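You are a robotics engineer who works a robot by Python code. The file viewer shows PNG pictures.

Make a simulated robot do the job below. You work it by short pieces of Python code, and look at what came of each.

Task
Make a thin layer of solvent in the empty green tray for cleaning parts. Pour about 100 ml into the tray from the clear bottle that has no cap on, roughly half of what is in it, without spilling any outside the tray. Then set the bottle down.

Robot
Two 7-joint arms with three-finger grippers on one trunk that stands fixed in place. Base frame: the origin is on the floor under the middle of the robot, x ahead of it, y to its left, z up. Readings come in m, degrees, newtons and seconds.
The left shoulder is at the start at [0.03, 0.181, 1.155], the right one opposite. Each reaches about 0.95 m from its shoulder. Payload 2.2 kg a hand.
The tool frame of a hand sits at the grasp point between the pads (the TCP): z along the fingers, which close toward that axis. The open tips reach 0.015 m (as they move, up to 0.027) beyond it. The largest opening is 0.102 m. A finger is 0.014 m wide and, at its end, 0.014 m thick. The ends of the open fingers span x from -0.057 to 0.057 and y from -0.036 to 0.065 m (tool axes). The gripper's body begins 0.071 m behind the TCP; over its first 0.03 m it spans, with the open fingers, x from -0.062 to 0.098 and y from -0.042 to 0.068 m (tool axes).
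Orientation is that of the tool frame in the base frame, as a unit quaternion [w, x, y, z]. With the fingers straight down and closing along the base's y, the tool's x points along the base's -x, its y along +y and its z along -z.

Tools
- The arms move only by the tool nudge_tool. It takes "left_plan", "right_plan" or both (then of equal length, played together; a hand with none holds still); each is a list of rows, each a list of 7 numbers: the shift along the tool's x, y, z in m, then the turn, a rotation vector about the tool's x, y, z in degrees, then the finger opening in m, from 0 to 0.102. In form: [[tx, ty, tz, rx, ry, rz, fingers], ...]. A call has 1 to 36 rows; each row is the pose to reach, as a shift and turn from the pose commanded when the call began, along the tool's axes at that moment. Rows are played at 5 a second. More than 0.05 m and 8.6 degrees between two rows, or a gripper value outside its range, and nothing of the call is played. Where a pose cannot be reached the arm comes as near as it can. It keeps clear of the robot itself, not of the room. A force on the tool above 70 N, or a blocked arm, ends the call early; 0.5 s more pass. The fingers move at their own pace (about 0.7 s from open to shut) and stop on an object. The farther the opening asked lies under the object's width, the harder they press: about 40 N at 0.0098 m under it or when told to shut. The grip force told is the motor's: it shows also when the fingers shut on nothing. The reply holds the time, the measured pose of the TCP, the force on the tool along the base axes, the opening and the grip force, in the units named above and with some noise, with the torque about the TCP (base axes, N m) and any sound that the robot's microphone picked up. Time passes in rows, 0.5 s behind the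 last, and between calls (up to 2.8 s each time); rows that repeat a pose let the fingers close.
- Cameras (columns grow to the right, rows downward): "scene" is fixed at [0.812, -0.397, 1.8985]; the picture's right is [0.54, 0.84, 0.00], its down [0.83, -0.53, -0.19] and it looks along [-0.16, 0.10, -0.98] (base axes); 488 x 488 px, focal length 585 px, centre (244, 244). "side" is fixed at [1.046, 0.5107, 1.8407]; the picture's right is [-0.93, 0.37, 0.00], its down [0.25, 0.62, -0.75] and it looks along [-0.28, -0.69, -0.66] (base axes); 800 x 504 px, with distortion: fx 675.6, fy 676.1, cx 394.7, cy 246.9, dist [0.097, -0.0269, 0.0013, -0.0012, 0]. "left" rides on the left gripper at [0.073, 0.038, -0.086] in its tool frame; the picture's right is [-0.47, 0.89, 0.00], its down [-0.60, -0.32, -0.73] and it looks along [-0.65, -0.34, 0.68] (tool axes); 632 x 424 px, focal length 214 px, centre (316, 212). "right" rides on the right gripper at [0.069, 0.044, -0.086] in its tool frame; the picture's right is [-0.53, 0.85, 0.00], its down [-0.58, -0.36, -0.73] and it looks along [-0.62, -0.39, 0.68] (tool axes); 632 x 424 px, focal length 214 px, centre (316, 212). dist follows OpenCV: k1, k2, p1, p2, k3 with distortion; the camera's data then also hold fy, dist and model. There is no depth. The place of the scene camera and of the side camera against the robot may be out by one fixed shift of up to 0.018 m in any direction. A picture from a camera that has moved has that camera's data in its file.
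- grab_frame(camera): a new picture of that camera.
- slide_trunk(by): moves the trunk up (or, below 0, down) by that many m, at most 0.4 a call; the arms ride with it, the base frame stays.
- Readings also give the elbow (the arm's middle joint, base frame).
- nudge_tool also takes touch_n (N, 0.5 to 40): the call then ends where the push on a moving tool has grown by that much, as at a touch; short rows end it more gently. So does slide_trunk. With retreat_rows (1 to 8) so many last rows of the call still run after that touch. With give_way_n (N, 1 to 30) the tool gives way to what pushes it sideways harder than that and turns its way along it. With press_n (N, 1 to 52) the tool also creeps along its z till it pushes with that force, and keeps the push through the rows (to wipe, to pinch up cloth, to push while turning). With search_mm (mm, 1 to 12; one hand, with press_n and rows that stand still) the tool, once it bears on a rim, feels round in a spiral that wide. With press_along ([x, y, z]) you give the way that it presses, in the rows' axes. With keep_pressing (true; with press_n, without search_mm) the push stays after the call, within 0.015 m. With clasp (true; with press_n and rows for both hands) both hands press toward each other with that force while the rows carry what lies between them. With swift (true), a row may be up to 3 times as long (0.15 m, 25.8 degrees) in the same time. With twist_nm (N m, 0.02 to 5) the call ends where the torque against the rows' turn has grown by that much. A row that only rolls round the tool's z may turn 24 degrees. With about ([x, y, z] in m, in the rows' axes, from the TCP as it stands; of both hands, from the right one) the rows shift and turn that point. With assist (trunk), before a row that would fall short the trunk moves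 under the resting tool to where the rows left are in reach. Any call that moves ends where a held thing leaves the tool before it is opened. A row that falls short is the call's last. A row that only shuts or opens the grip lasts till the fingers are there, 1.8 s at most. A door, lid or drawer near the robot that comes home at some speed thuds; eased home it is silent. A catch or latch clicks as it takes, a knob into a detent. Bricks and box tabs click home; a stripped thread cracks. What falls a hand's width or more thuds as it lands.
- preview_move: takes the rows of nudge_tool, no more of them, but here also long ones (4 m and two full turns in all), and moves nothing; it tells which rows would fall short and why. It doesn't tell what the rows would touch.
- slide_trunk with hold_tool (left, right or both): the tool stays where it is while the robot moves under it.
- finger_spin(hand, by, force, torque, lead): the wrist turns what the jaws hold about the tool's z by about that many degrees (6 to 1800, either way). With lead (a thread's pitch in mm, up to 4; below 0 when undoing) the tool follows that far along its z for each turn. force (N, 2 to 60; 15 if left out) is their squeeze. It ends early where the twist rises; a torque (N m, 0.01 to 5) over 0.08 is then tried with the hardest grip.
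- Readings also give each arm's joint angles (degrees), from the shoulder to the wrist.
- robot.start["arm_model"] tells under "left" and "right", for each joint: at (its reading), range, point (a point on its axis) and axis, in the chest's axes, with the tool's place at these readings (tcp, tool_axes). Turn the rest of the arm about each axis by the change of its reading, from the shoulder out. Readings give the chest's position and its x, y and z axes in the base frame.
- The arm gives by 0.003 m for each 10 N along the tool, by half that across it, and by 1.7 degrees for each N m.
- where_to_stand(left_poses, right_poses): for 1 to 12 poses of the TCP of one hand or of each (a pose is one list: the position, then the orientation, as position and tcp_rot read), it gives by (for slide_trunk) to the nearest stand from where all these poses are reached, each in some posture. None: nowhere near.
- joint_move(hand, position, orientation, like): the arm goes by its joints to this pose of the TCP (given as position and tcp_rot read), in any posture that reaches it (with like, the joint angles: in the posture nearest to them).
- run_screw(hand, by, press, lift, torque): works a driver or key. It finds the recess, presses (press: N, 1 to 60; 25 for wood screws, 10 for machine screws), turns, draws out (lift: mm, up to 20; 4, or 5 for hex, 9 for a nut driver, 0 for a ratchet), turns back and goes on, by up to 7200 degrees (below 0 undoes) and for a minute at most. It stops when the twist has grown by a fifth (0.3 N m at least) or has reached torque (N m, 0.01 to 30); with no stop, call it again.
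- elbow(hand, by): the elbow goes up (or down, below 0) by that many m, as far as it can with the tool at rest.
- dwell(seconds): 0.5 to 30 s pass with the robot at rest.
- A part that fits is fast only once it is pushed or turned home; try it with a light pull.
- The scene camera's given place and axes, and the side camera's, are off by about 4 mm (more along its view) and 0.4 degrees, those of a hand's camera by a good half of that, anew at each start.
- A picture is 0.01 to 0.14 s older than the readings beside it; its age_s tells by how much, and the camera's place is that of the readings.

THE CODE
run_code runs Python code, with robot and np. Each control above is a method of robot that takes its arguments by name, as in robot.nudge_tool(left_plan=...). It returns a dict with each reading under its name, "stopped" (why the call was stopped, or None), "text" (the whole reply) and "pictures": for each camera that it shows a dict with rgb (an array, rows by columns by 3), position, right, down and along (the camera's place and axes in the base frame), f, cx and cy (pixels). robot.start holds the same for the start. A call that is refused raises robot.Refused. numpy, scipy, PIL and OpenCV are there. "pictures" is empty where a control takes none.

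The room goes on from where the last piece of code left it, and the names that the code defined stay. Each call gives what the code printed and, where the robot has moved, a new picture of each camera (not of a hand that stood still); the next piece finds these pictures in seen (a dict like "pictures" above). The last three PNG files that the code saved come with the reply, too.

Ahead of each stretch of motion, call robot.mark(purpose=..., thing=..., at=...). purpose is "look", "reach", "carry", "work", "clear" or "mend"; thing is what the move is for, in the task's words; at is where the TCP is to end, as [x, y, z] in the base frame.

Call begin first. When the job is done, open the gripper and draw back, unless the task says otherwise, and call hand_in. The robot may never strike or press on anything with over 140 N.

Request:
begin()

```text
The code runs in /workdir/runs/start0.
t: 0.0
left_position: [0.6045, -0.0676, 1.2787]
left_tcp_rot: [0.0, -0.001, 1.0, 0.0]
left_wrist_force: [-0.2, 0.1, -0.6]
left_ft_torque: [0.04, -0.01, 0.0]
left_opening: 0.0998
left_grasp_force: 0.1
left_joint angles: [-31.8, 58.7, -8.8, 36.1, -17.5, 104.1, 29.0]
left_elbow: [0.3075, 0.0853, 1.393]
right_position: [0.4445, -0.5523, 1.2123]
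right_tcp_rot: [0.0, -0.001, 1.0, 0.0]
right_wrist_force: [0.6, -1.2, -0.7]
right_ft_torque: [0.01, 0.0, 0.05]
right_opening: 0.0993
right_grasp_force: 0.1
right_joint angles: [30.9, 12.3, 5.9, 70.0, -17.3, 81.5, -29.9]
right_elbow: [0.1458, -0.3652, 1.4578]
trunk travel left (down, up): [-0.239, 0.301]
chest position: [0.0032, -0.003, 1.1544]
chest axes: [[1.0, -0.0002, -0.0032], [0.0002, 1.0, 0.002], [0.0032, -0.002, 1.0]]
at 0 s; pictures: scene, right, left, side
```

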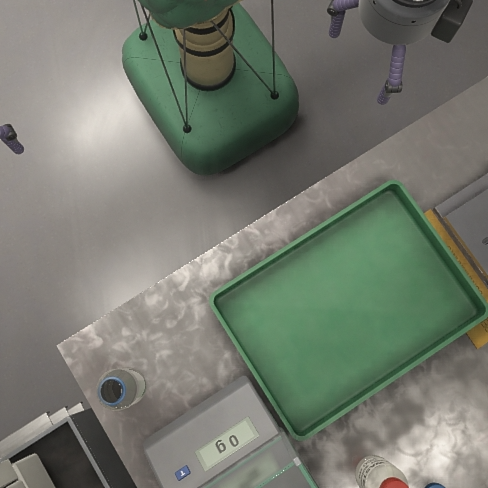

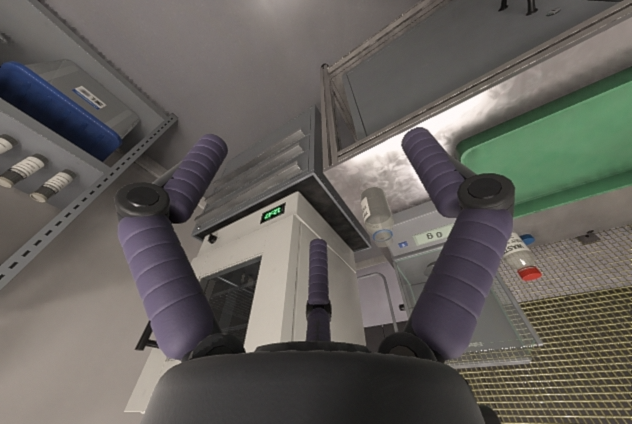

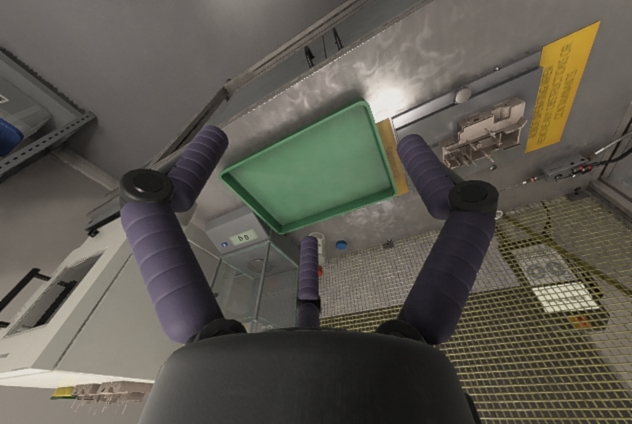

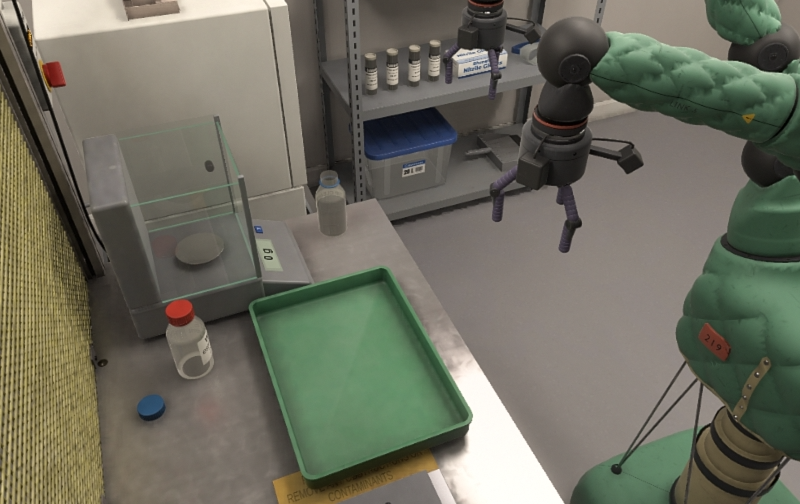

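```python
from PIL import Image
import cv2, json
P=robot.start['pictures']
for k,v in P.items():
    print(k,{a:b for a,b in v.items() if a!='rgb'})
print(robot.start['arm_model'])
def crop(p,box,s,name):
    im=Image.fromarray(p['rgb']).crop(box); im=im.resize((im.width*s,im.height*s),Image.BICUBIC); im.save(name)
crop(P['scene'],(80,345,170,435),10,'a.png')
crop(P['side'],(290,160,380,250),10,'b.png')
crop(P['right'],(335,170,425,260),10,'c.png')
```

```text
scene {'position': array([ 0.812 , -0.397 ,  1.8985]), 'right': array([0.5406, 0.8413, 0.    ]), 'down': array([ 0.8264, -0.531 , -0.1874]), 'along': array([-0.1576,  0.1013, -0.9823]), 'f': 585.4, 'cx': 244.0, 'cy': 244.0, 'age_s': 0.068}
right {'position': array([ 0.3754, -0.5088,  1.2986]), 'right': array([0.5339, 0.8456, 0.0017]), 'down': array([ 0.5773, -0.366 ,  0.7299]), 'along': array([ 0.6178, -0.3887, -0.6835]), 'f': 213.9, 'cx': 316.0, 'cy': 212.0, 'age_s': 0.032}
left {'position': array([ 0.5325, -0.0302,  1.3645]), 'right': array([0.4659, 0.8849, 0.0011]), 'down': array([ 0.6051, -0.3193,  0.7293]), 'along': array([ 0.6456, -0.3391, -0.6842]), 'f': 213.9, 'cx': 316.0, 'cy': 212.0, 'age_s': 0.044}
side {'position': array([1.046 , 0.5107, 1.8407]), 'right': array([-0.9283,  0.3718,  0.    ]), 'down': array([ 0.2469,  0.6163, -0.7478]), 'along': array([-0.278 , -0.6942, -0.6639]), 'f': 675.6, 'cx': 394.7, 'cy': 246.9, 'fy': 676.1, 'dist': array([ 0.097 , -0.0269,  0.0013, -0.0012,  0.    ]), 'model': 'radial', 'age_s': 0.08}
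{'left': {'at': [-31.81, 58.73, -8.82, 36.08, -17.5, 104.11, 28.99], 'range': [[-129.0, 129.0], [-84.0, 118.0], [-26.0, 95.0], [2.0, 147.0], [-164.0, 164.0], [-115.0, 115.0], [-172.0, 172.0]], 'point': [[0.0268, 0.1258, -0.1562], [0.0263, 0.1836, 0.0011], [0.1619, 0.1379, 0.1218], [0.304, 0.0865, 0.2386], [0.3953, 0.049, 0.3013], [0.5943, -0.0614, 0.36], [0.5947, -0.0616, 0.29]], 'axis': [[-0.003, 0.3448, 0.9387], [0.5281, 0.7977, -0.2913], [0.5281, 0.7977, -0.2913], [0.5281, 0.7977, -0.2913], [-0.8469, 0.4695, -0.2497], [0.4849, 0.8746, -0.0001], [-0.0052, 0.0031, 1.0]], 'slides': [False, False, False, False, False, False, False], 'tcp': [0.5955, -0.0621, 0.1315], 'tool_axes': [[-1.0, 0.0002, -0.0052], [0.0002, 1.0, -0.0031], [0.0052, -0.0031, -1.0]]}, 'right': {'at': [30.94, 12.26, 5.9, 69.98, -17.27, 81.49, -29.93], 'range': [[-129.0, 129.0], [-84.0, 118.0], [-26.0, 95.0], [2.0, 147.0], [-164.0, 164.0], [-115.0, 115.0], [-172.0, 172.0]], 'point': [[0.0268, -0.1218, -0.1557], [0.0263, -0.1789, 0.0018], [0.0599, -0.2605, 0.1669], [0.1404, -0.3627, 0.3067], [0.2341, -0.4297, 0.3269], [0.4357, -0.5459, 0.2936], [0.4361, -0.5461, 0.2236]], 'axis': [[0.003, 0.341, -0.9401], [0.5132, 0.8063, 0.2941], [0.5132, 0.8063, 0.2941], [0.5132, 0.8063, 0.2941], [0.8578, -0.4941, -0.1419], [0.4992, 0.8665, 0.0002], [0.0054, -0.0029, -1.0]], 'slides': [False, False, False, False, False, False, False], 'tcp': [0.4369, -0.5465, 0.0651], 'tool_axes': [[-1.0, 0.0002, -0.0054], [0.0003, 1.0, -0.0029], [0.0054, -0.0029, -1.0]]}}
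at 0 s; pictures: a.png, b.png, c.png
```

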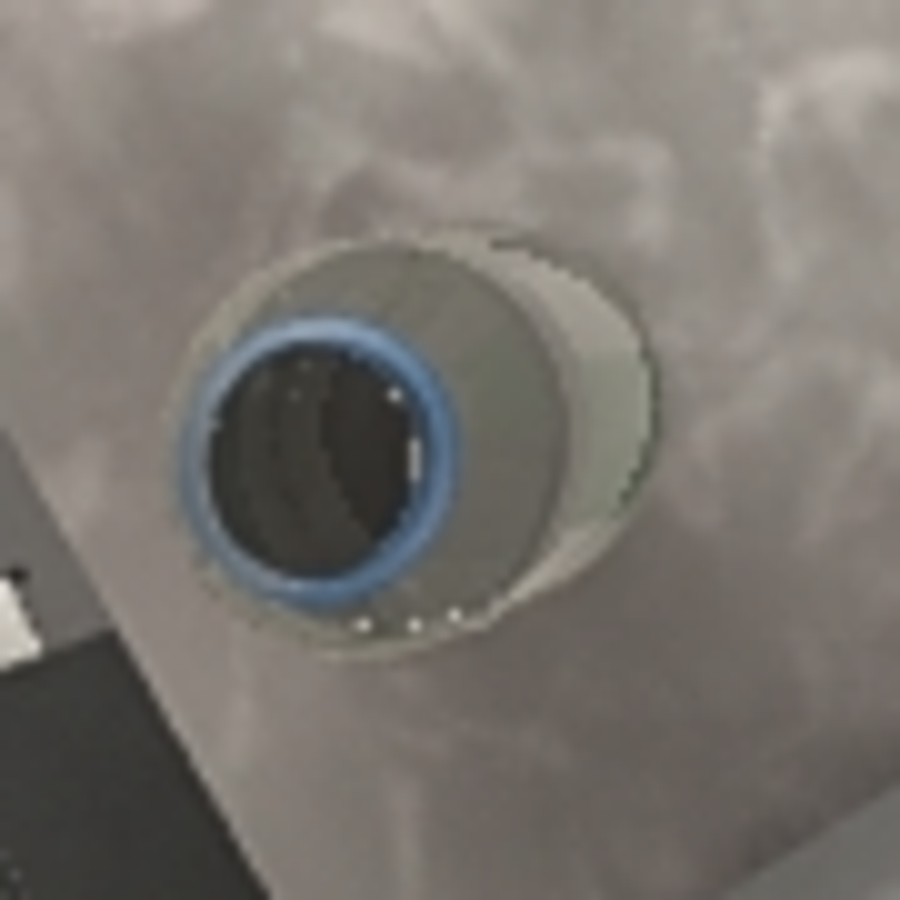

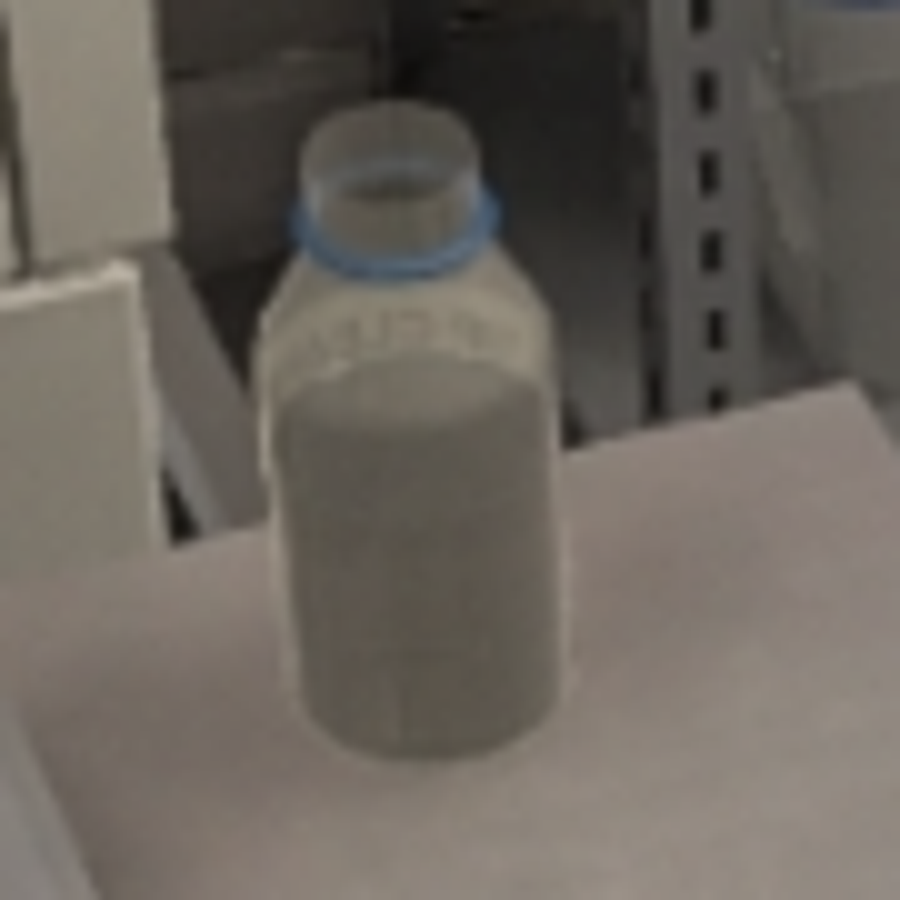

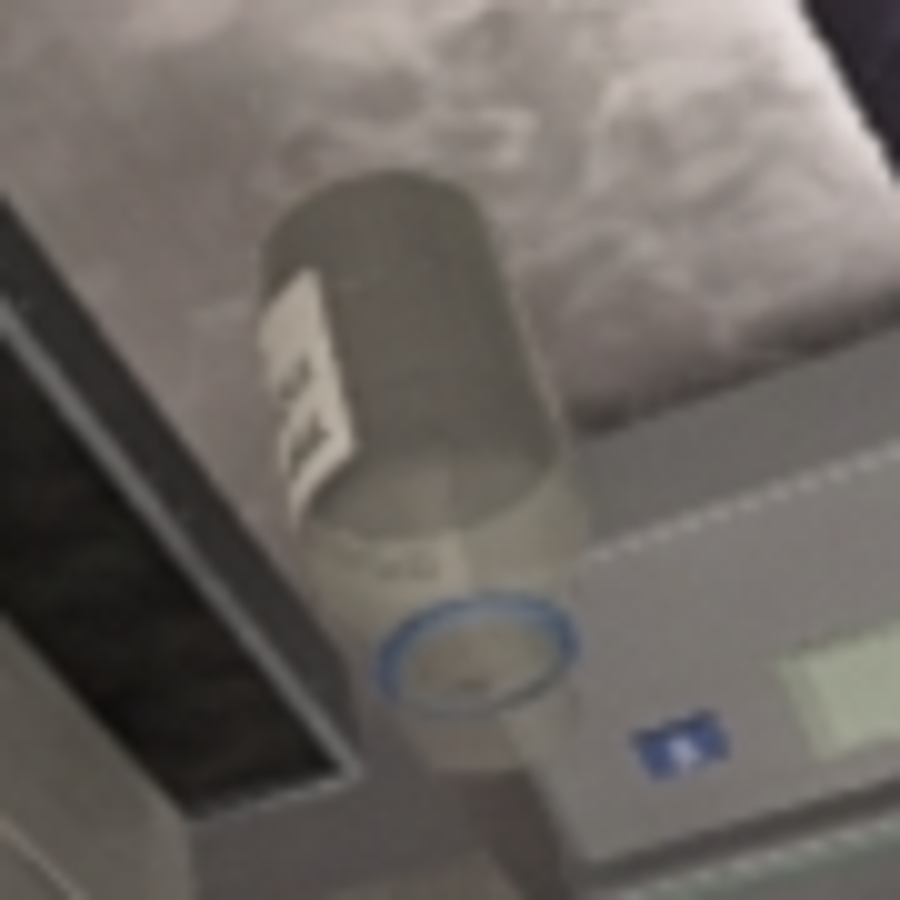

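```python
from scipy.spatial.transform import Rotation as R, Slerp
from scipy.optimize import least_squares, brentq
def ray(p,u,v):
    if 'dist' in p:
        K=np.array([[p['f'],0,p['cx']],[0,p['fy'],p['cy']],[0,0,1]])
        x,y=cv2.undistortPoints(np.array([[[u,v]]],float),K,np.array(p['dist']))[0,0]
    else: x,y=(u-p['cx'])/p['f'],(v-p['cy'])/p['f']
    d=p['along']+x*p['right']+y*p['down']; return np.array(p['position']),d/np.linalg.norm(d)
def proj(p,X):
    X=np.atleast_2d(X)-p['position']; z=X@p['along']; x=X@p['right']/z; y=X@p['down']/z
    if 'dist' in p:
        k1,k2,p1,p2,k3=p['dist']; r2=x*x+y*y; s=1+k1*r2+k2*r2**2+k3*r2**3
        x,y=x*s+2*p1*x*y+p2*(r2+2*x*x), y*s+p1*(r2+2*y*y)+2*p2*x*y
    return np.c_[p['cx']+p['f']*x,p['cy']+p.get('fy',p['f'])*y]
def tri(obs):
    A=np.zeros((3,3));b=np.zeros(3)
    for p,u,v in obs:
        o,d=ray(p,u,v);M=np.eye(3)-np.outer(d,d);A+=M;b+=M@o
    X=np.linalg.solve(A,b)
    return X.round(4),[(proj(p,X)[0]-[u,v]).round(1).tolist() for p,u,v in obs]
def onz(p,u,v,z):
    o,d=ray(p,u,v);return o+d*(z-o[2])/d[2]
sc,sd,rc,lc=P['scene'],P['side'],P['right'],P['left']
print('ring',tri([(sc,111.8,391.0),(sd,329.6,181.8),(rc,382.8,235.5)]))
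print('ring',tri([(sc,111.8,391.0),(sd,329.6,181.8)]))
print('table corner',tri([(sc,57,345),(sd,375,198),(rc,324,170)]),tri([(sc,57,345),(sd,375,198)]))
print('tray1',tri([(sc,211,296),(sd,386,267),(lc,221,173)]),tri([(sc,211,296),(sd,386,267)]))
print('tray2',tri([(sc,396,180),(sd,472,420),(lc,365,101)]),tri([(sc,396,180),(sd,472,420)]))
print('tray3',tri([(sc,298,440),(sd,250,303),(lc,279,233)]),tri([(sc,298,440),(sd,250,303)]))
print('tray4',tri([(sd,306,480),(lc,395,193)]))
print('T',tri([(sc,182.5,472),(sd,259,229.5),(rc,403,244.5),(lc,224,244)]))
Image.fromarray(sc['rgb']).resize((1464,1464),Image.BICUBIC).save('a.png')
crop(sd,(60,90,500,504),3,'b.png')
crop(rc,(280,100,632,380),4,'c.png')
```

```text
ring (array([ 0.7527, -0.5824,  1.0262]), [[2.3, 0.1], [-0.6, -2.1], [-0.6, -1.6]])
ring (array([ 0.7503, -0.5871,  1.0172]), [[0.0, 0.1], [0.0, -0.0]])
table corner (array([ 0.629 , -0.6496,  0.8977]), [[2.1, 0.1], [0.4, -0.4], [-1.1, 0.3]]) (array([ 0.6271, -0.654 ,  0.8931]), [[0.2, 0.7], [0.5, -0.1]])
tray1 (array([ 0.7037, -0.3889,  0.9328]), [[1.7, 0.8], [0.1, 0.4], [-1.5, -0.2]]) (array([ 0.7021, -0.3908,  0.9318]), [[0.2, 0.7], [0.5, -0.1]])
tray2 (array([ 0.7063, -0.0174,  0.9352]), [[1.3, 0.6], [-1.1, -1.3], [-0.1, -1.9]]) (array([ 0.704 , -0.0171,  0.9311]), [[0.1, 0.2], [0.1, -0.0]])
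tray3 (array([ 0.9697, -0.3959,  0.9331]), [[0.6, 0.9], [0.3, -1.2], [0.3, -0.6]]) (array([ 0.9697, -0.3962,  0.9296]), [[0.2, 0.7], [0.6, 0.0]])
tray4 (array([ 0.9735, -0.0194,  0.9307]), [[-0.9, -1.0], [0.4, -0.6]])
T (array([ 0.9095, -0.567 ,  0.9616]), [[2.0, 0.5], [-0.1, -2.6], [-0.6, -1.8], [0.5, 0.3]])
at 0 s; pictures: a.png, b.png, c.png
```

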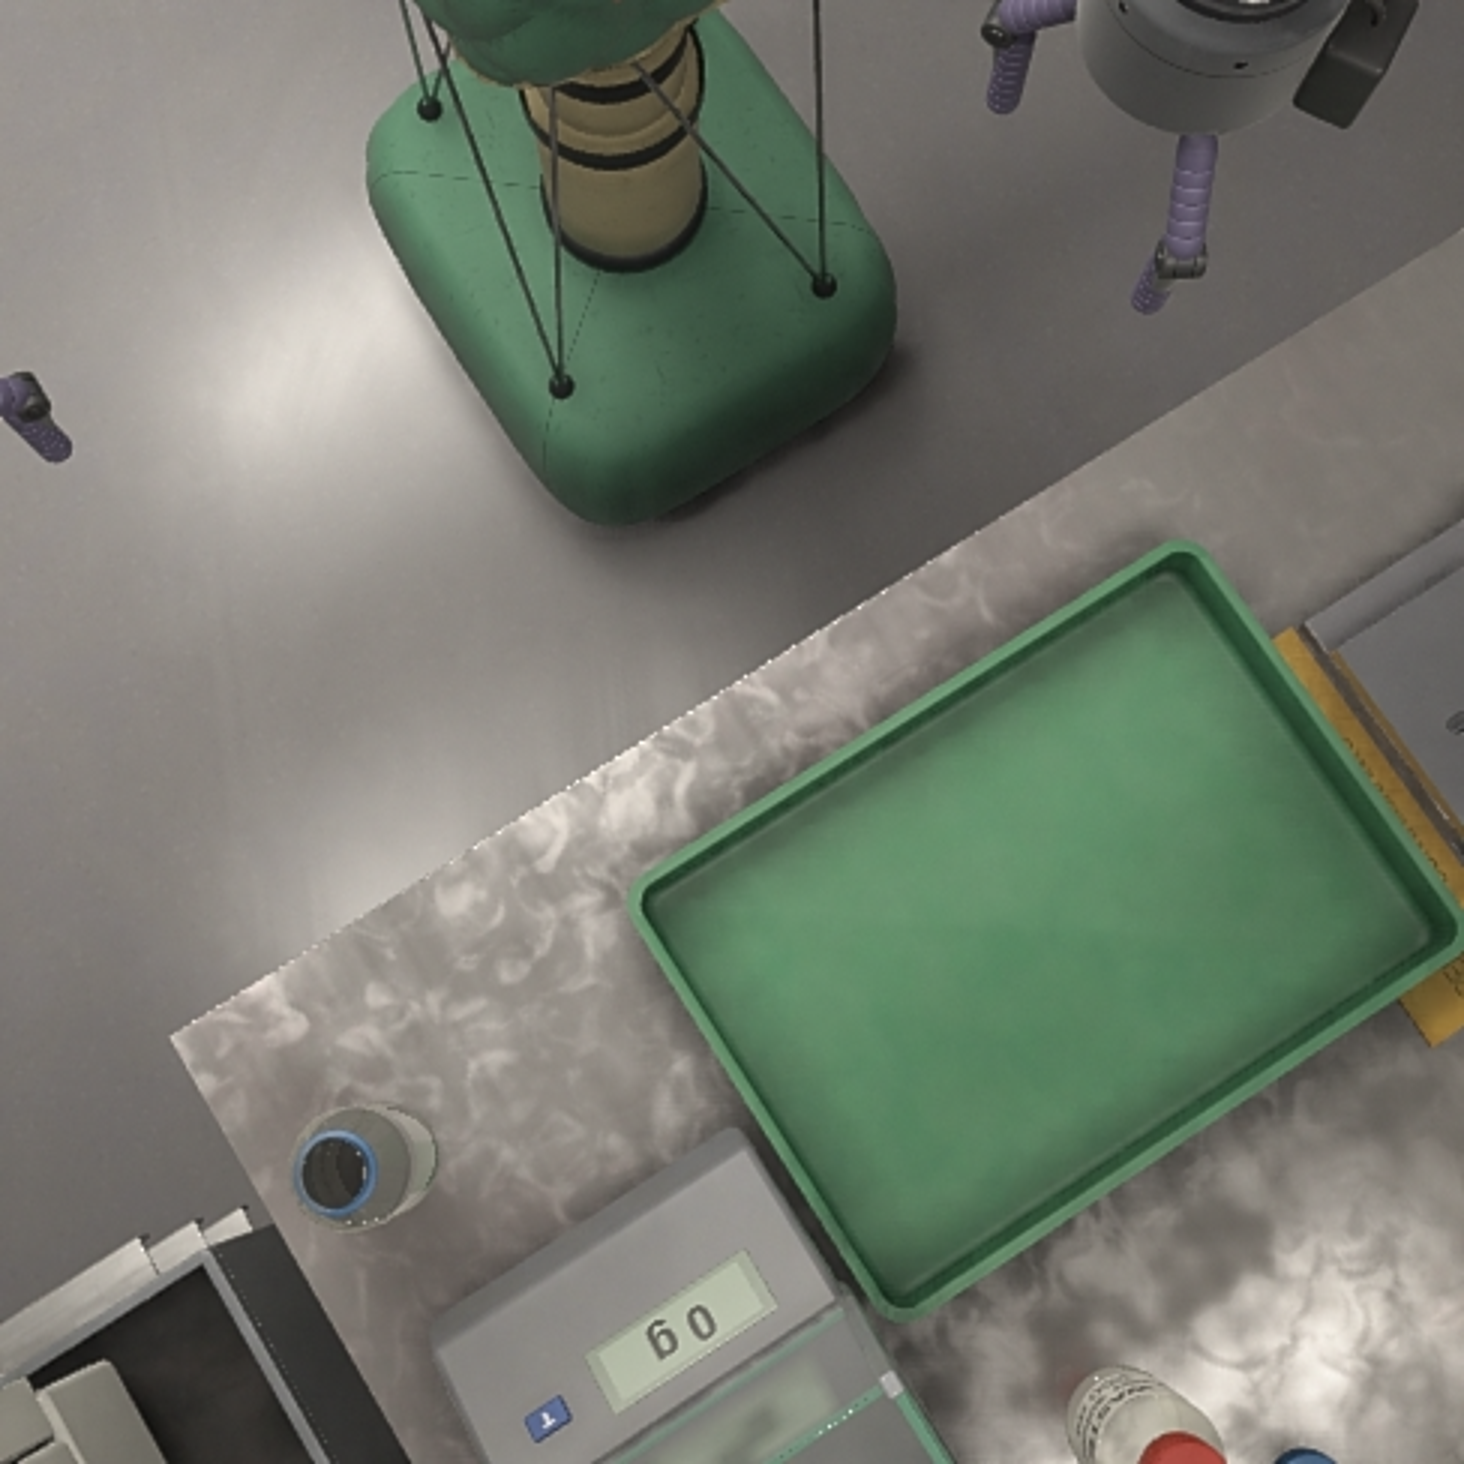

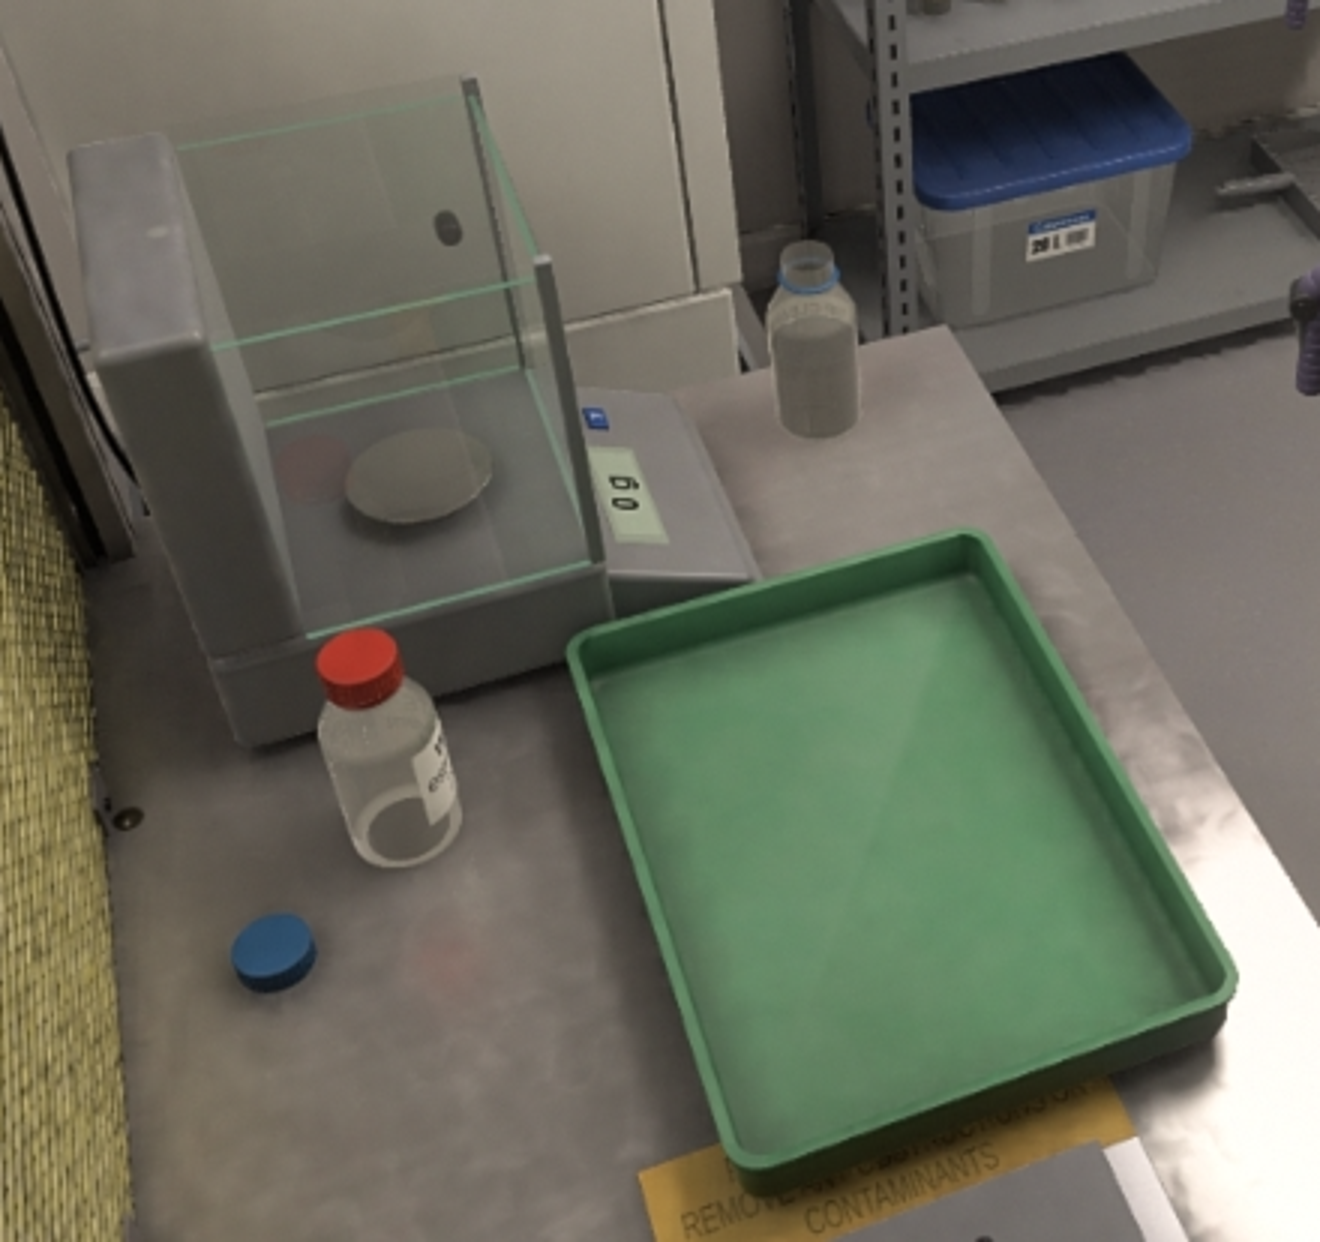

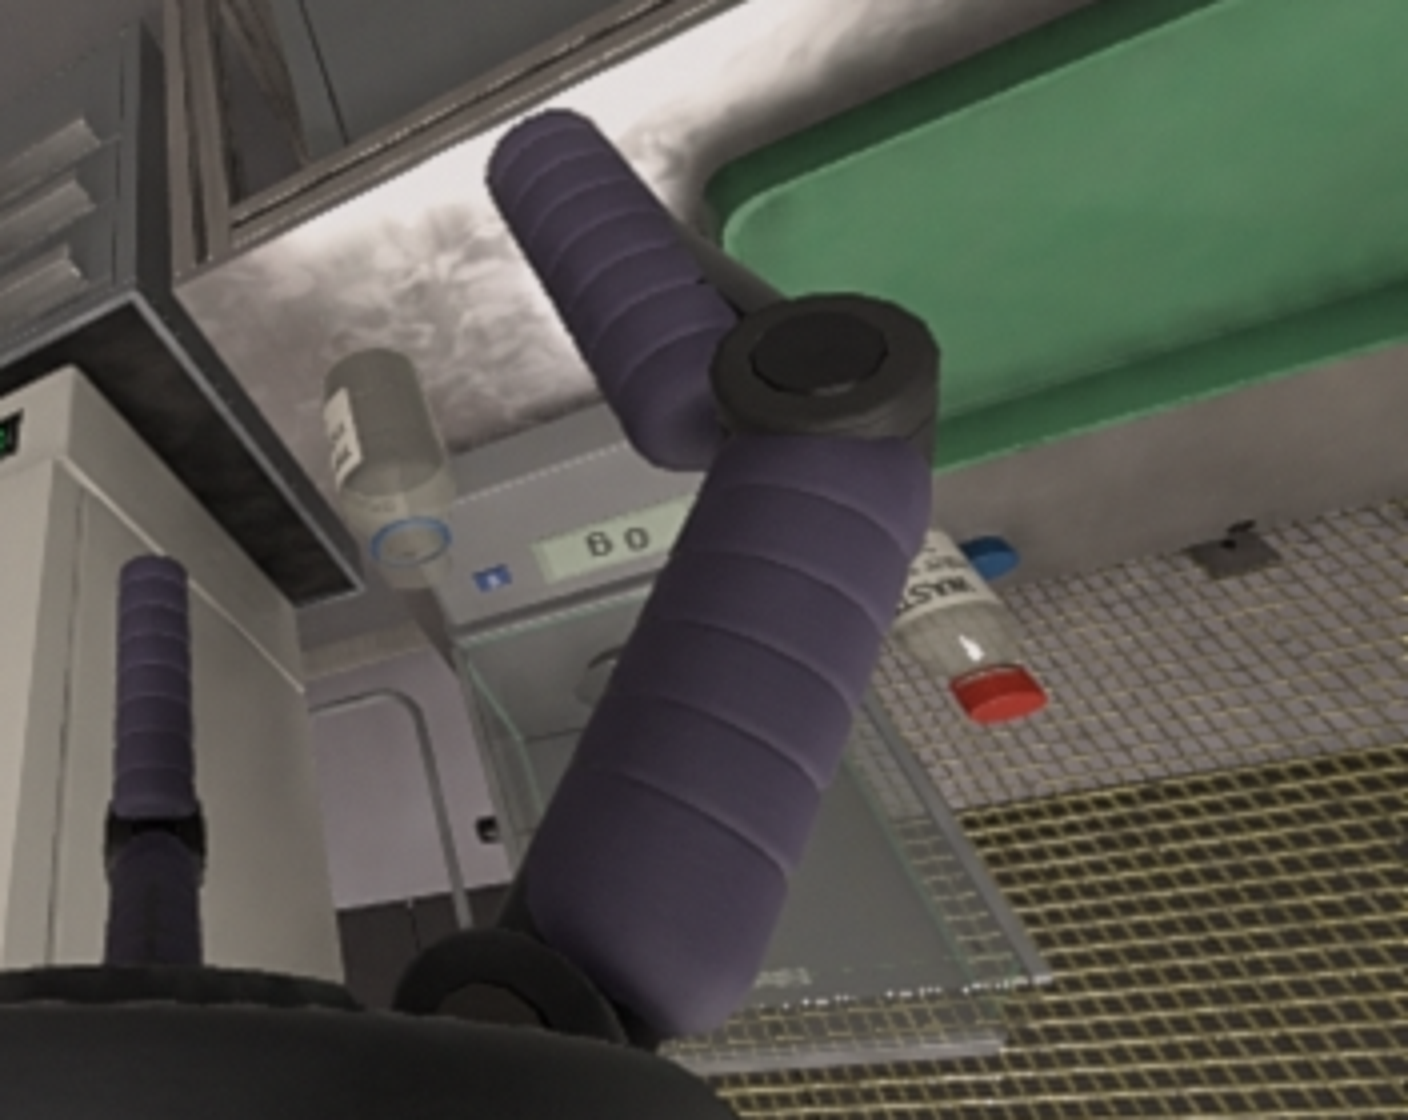

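```python
def avg(cam,n=6):
    fr=[robot.grab_frame(camera=cam) for i in range(n)]
    ps=[f['pictures'][cam] for f in fr]
    p=dict(ps[-1]); p['rgb']=np.mean([q['rgb'].astype(float) for q in ps],0).round().astype(np.uint8)
    for k in ('position','right','down','along'): p[k]=np.mean([q[k] for q in ps],0)
    global lastgrab; lastgrab=fr[-1]
    return p
A0={c:avg(c) for c in ('scene','side','right','left')}
print(lastgrab['text'], lastgrab.keys())
sc,sd,rc,lc=A0['scene'],A0['side'],A0['right'],A0['left']
def crop(p,box,s,name,gam=1.0,pts=None):
    a=(255*(p['rgb']/255.)**gam).astype(np.uint8)
    im=Image.fromarray(a).crop(box); im=np.array(im.resize((im.width*s,im.height*s),Image.BICUBIC))
    if pts is not None:
        for u,v in pts: cv2.circle(im,(int(round((u-box[0])*s)),int(round((v-box[1])*s))),1,(255,0,0),-1)
    Image.fromarray(im).save(name)
crop(sd,(430,0,670,270),5,'a.png',0.6)
crop(sc,(310,0,488,120),7,'b.png',0.7)
crop(rc,(100,110,530,400),3,'c.png',0.7)
```

```text
taken dict_keys(['stopped', 'text', 'taken', 'pictures'])
at 0 s; pictures: a.png, b.png, c.png
```

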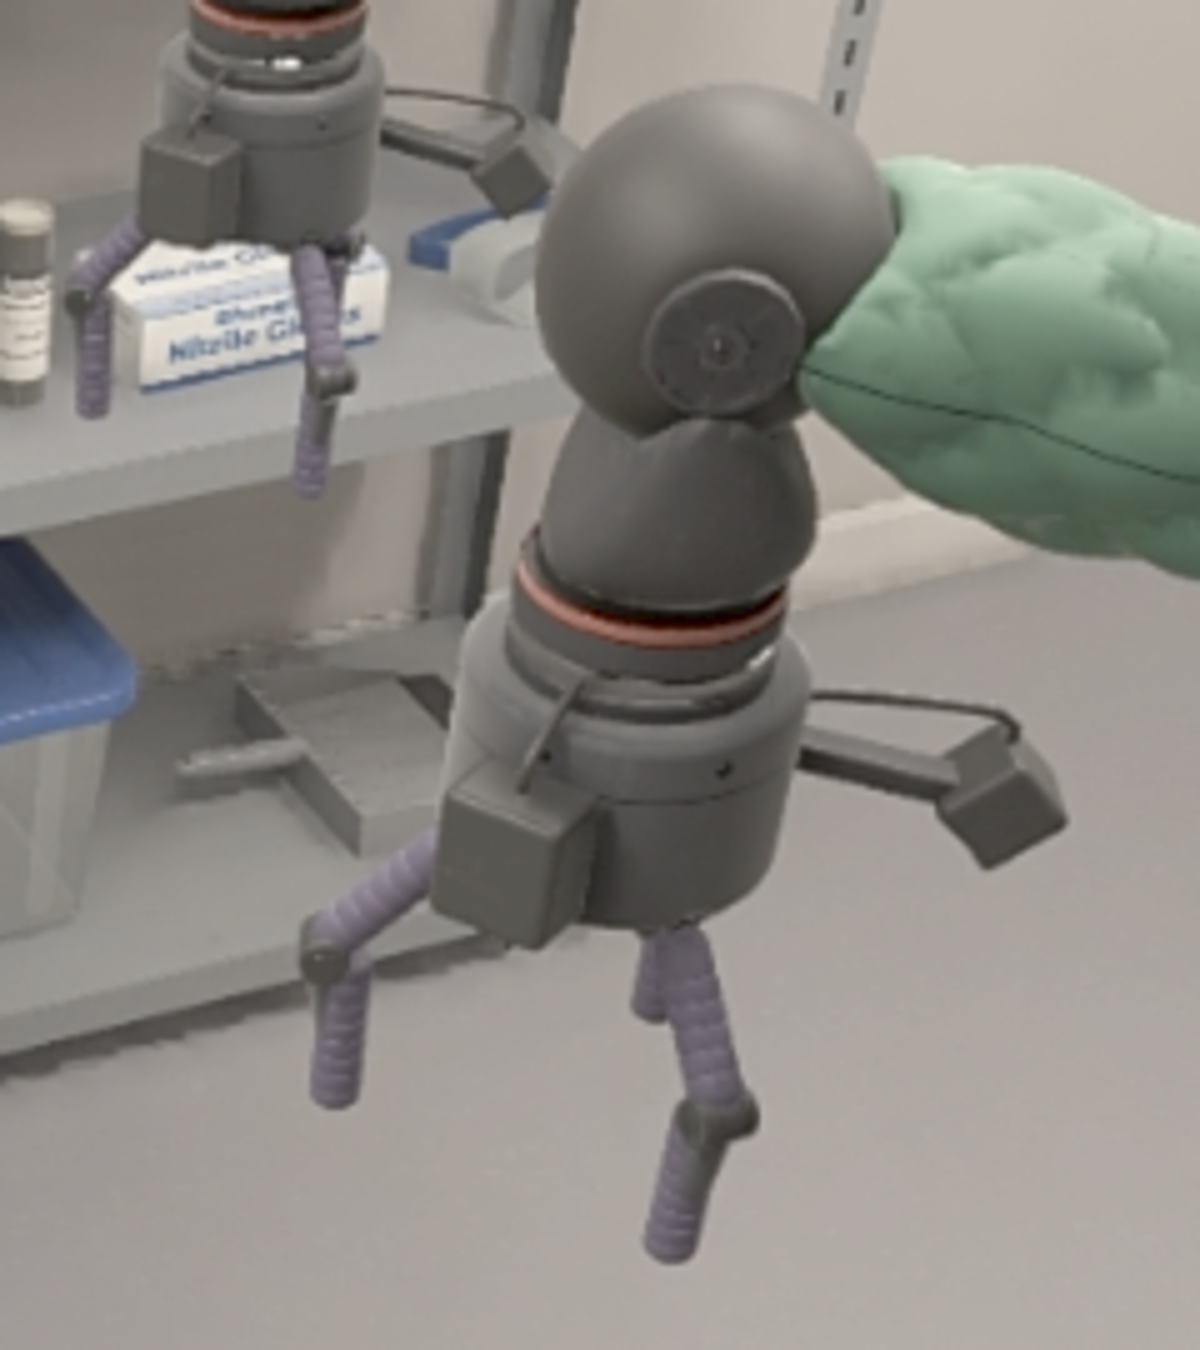

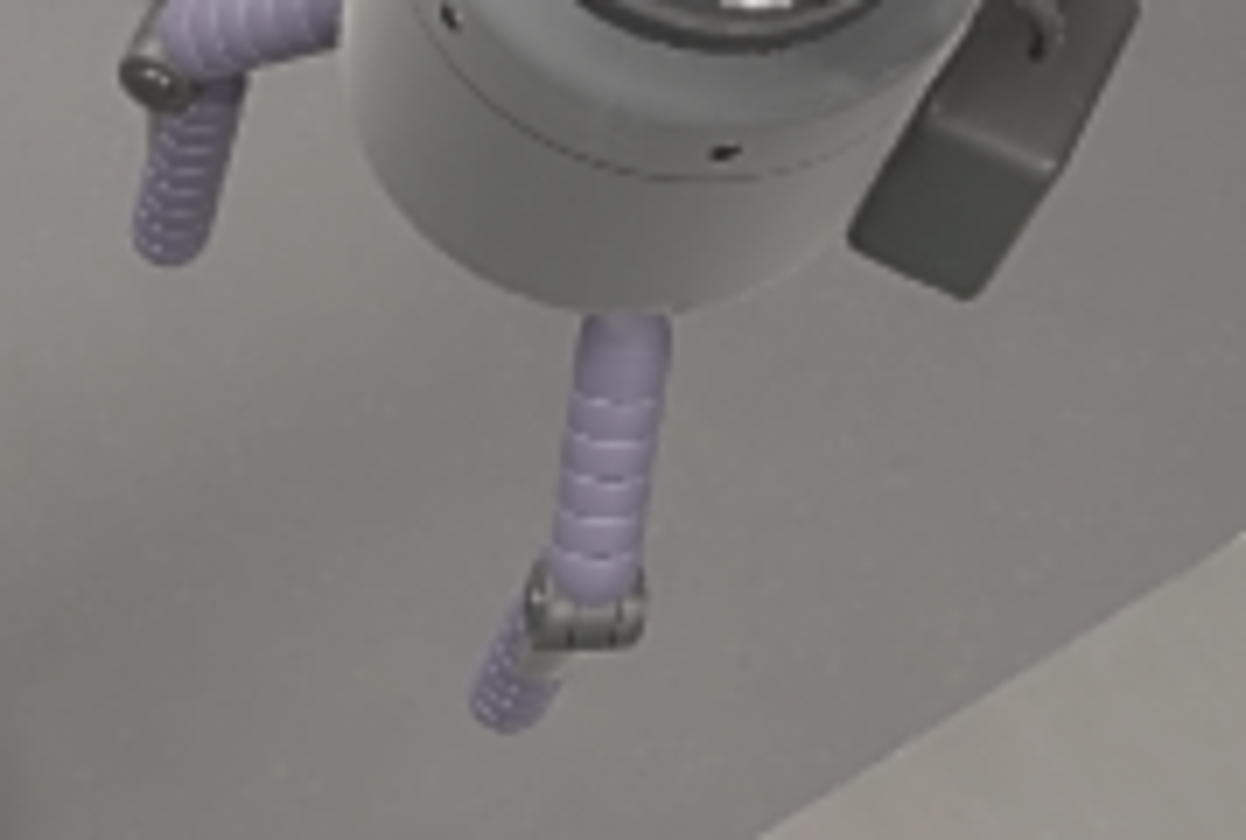

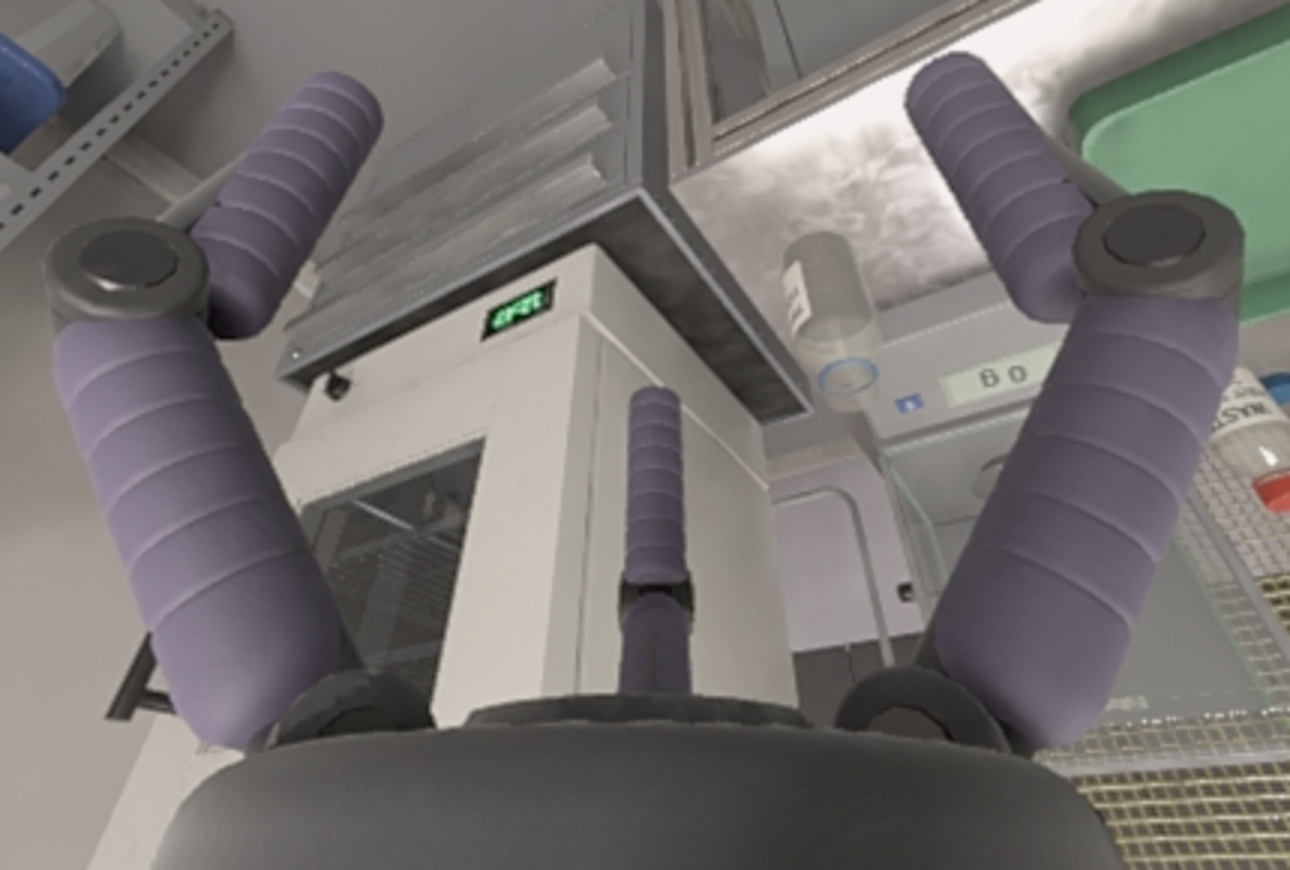

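```python
S=robot.start
def Q(q): return R.from_quat([q[1],q[2],q[3],q[0]])
def toq(r): q=r.as_quat(); return [q[3],q[0],q[1],q[2]]
def tip(h,a,z=0.010):
    r=S[h+'_opening']/2+0.007
    return np.array(S[h+'_position'])+Q(S[h+'_tcp_rot']).apply([r*np.cos(np.radians(a)),r*np.sin(np.radians(a)),z])
known=[('side',tip('left',90),564.2,248.6),('side',tip('left',210),497,218),('side',tip('left',-30),561,201),('side',tip('right',90),492,97),('side',tip('right',210),448.6,81),
('scene',tip('left',210),382.4,100),('scene',tip('left',-30),334.3,33.1),('scene',tip('right',90),18.3,148.3)]
for c,X,u,v in known: print(c,(proj(A0[c],X)[0]-[u,v]).round(1))
for a in (90,210,-30): print(a,proj(rc,tip('right',a)))
feats=[[('scene',111.8,391.0),('side',329.6,181.8),('right',382.8,235.5)],
[('scene',56.7,345.3),('side',375.5,198),('right',323.3,172.5)],
[('scene',211,297),('side',385.5,267.5),('left',222,173.5)],
[('scene',396,181.5),('side',471.5,420),('left',365,102)],
[('scene',298,439),('side',250.5,303.5),('left',279,232.5)],
[('scene',182.7,473),('side',258.7,229.3),('right',403,244.7),('left',224.5,244.5)]]
cams=['scene','side','right','left']
def adj(p,t,w):
    q=dict(p); r=R.from_rotvec(w); q['position']=p['position']+t
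    for k in('right','down','along'): q[k]=r.apply(p[k])
    return q
def mk(x,src=A0): return {c:adj(src[c],x[3+6*i:6+6*i]+(x[:3] if i<2 else 0),x[6+6*i:9+6*i]) for i,c in enumerate(cams) if c in src}
def res(x):
    C=mk(x); r=list(x[:3]/0.01)
    for i in range(4):
        s=1 if i<2 else .6
        r+=list(x[3+6*i:6+6*i]/(0.003*s))+list(x[6+6*i:9+6*i]/np.radians(0.3*s))
    for c,X,u,v in known: r+=list((proj(C[c],X)[0]-[u,v])/0.8)
    for j,f in enumerate(feats):
        for c,u,v in f: r+=list((proj(C[c],x[27+3*j:30+3*j])[0]-[u,v])/0.7)
    return np.array(r)
x0=np.r_[np.zeros(27),np.concatenate([tri([(A0[c],u,v) for c,u,v in f])[0] for f in feats])]
sol=least_squares(res,x0); xb=sol.x; C=mk(xb)
print(sol.cost,xb[:27].reshape(-1,3).round(4)); print(xb[27:].reshape(-1,3).round(4))
crop(sd,(305,162,360,242),14,'a.png',0.8);crop(rc,(350,180,405,255),14,'b.png',0.8);crop(sc,(90,360,155,420),14,'c.png',0.8)
```

```text
side [ 0.2 -3.7]
side [ 0.7 -3.1]
side [ 0.2 -2.9]
side [-0.2 -3.7]
side [ 0.5 -2.9]
scene [ 7.3 -5.8]
scene [ 6.8 -4.6]
scene [ 0.3 -1. ]
90 [[414.92431986 138.97566527]]
210 [[318.95070983 243.05730536]]
-30 [[214.77888995 146.8109082 ]]
20.809177792007524 [[ 0.0023  0.0032  0.0102]
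 [ 0.0005  0.0011  0.0019]
 [ 0.0005 -0.0016  0.0021]
 [-0.0003 -0.0008 -0.001 ]
 [ 0.0002 -0.0013 -0.0004]
 [-0.0005  0.     -0.0005]
 [ 0.      0.0012  0.0004]
 [-0.0009  0.0022  0.003 ]
 [-0.0006 -0.0009  0.0029]]
[[ 0.7543 -0.5826  1.0275]
 [ 0.6305 -0.6504  0.9021]
 [ 0.7072 -0.386   0.9387]
 [ 0.7091 -0.0144  0.9419]
 [ 0.9721 -0.3908  0.9393]
 [ 0.914  -0.5668  0.9631]]
at 0 s; pictures: a.png, b.png, c.png
```

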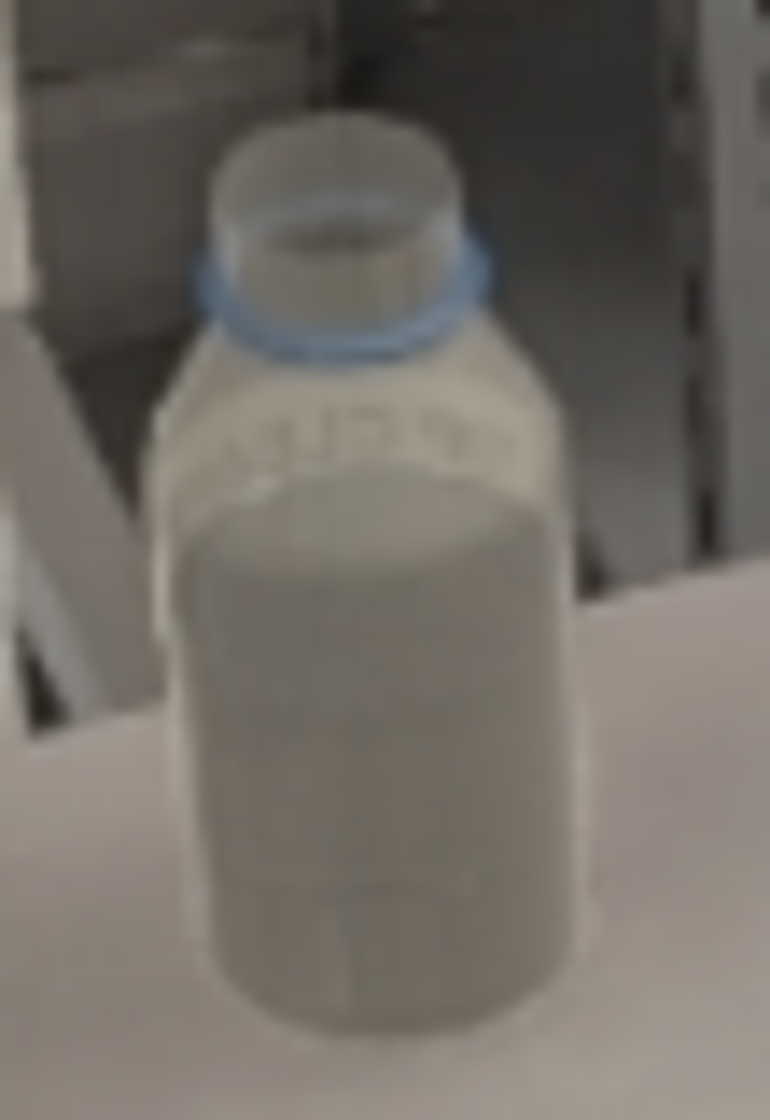

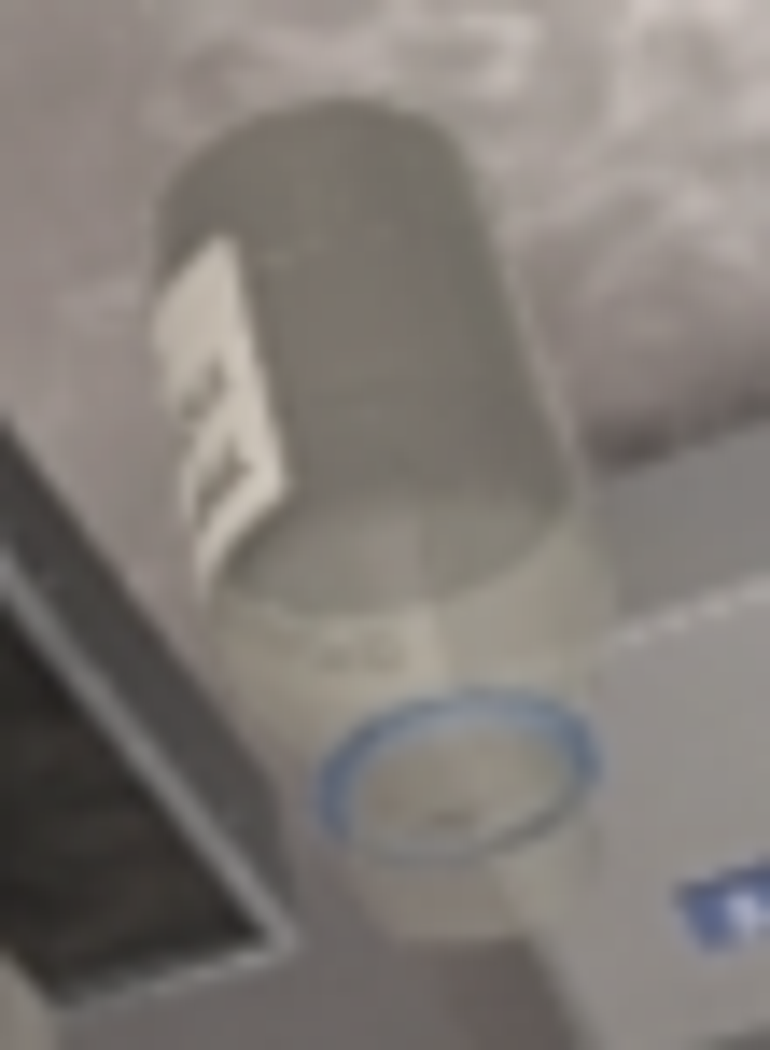

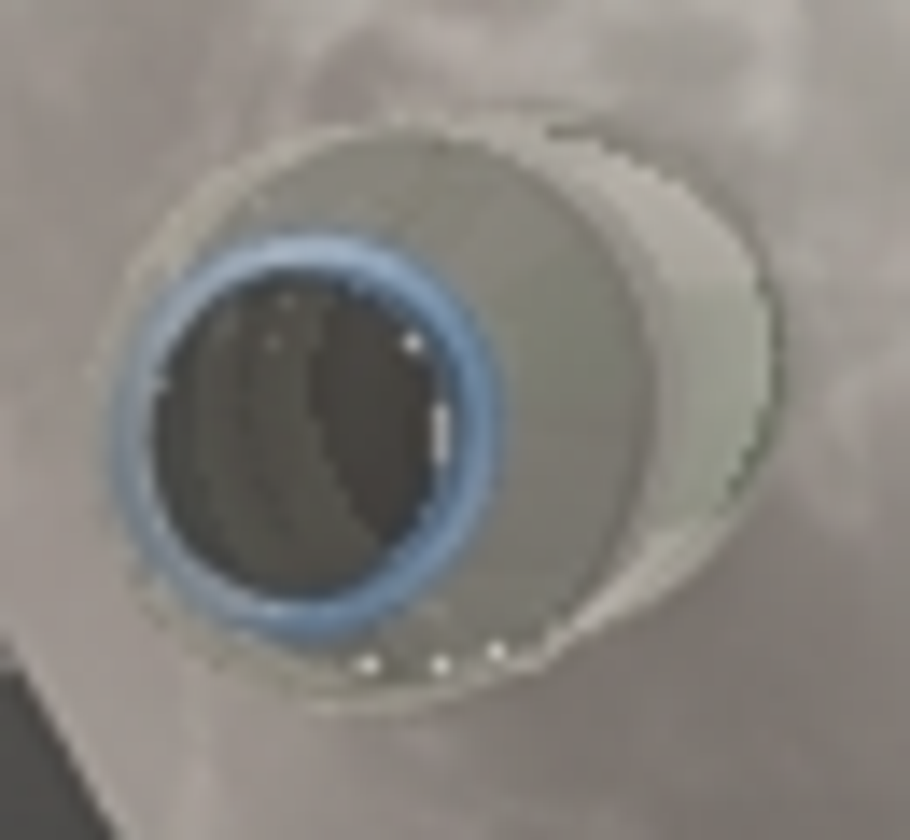

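```python
def circ(c,r,n=60,Rm=None):
    t=np.linspace(0,2*np.pi,n,endpoint=False); v=np.c_[r*np.cos(t),r*np.sin(t),0*t]
    return np.array(c)+(v if Rm is None else Rm.apply(v))
def model(b,prof,Rm=R.identity(),n=60): return np.vstack([circ(np.array(b)+Rm.apply([0,0,h]),r,n,Rm) for h,r in prof])
B=np.array([0.7543,-0.5826,0.902])
prof=[(0,0.0315),(0.078,0.0295),(0.100,0.0315),(0.1255,0.021),(0.143,0.018)]
for c,box,n in(('side',(305,162,360,242),'a.png'),('right',(350,180,405,255),'b.png'),('scene',(90,360,155,420),'c.png')):
    crop(C[c],box,14,n,0.8,proj(C[c],model(B,prof)))
```

```text
at 0 s; pictures: a.png, b.png, c.png
```

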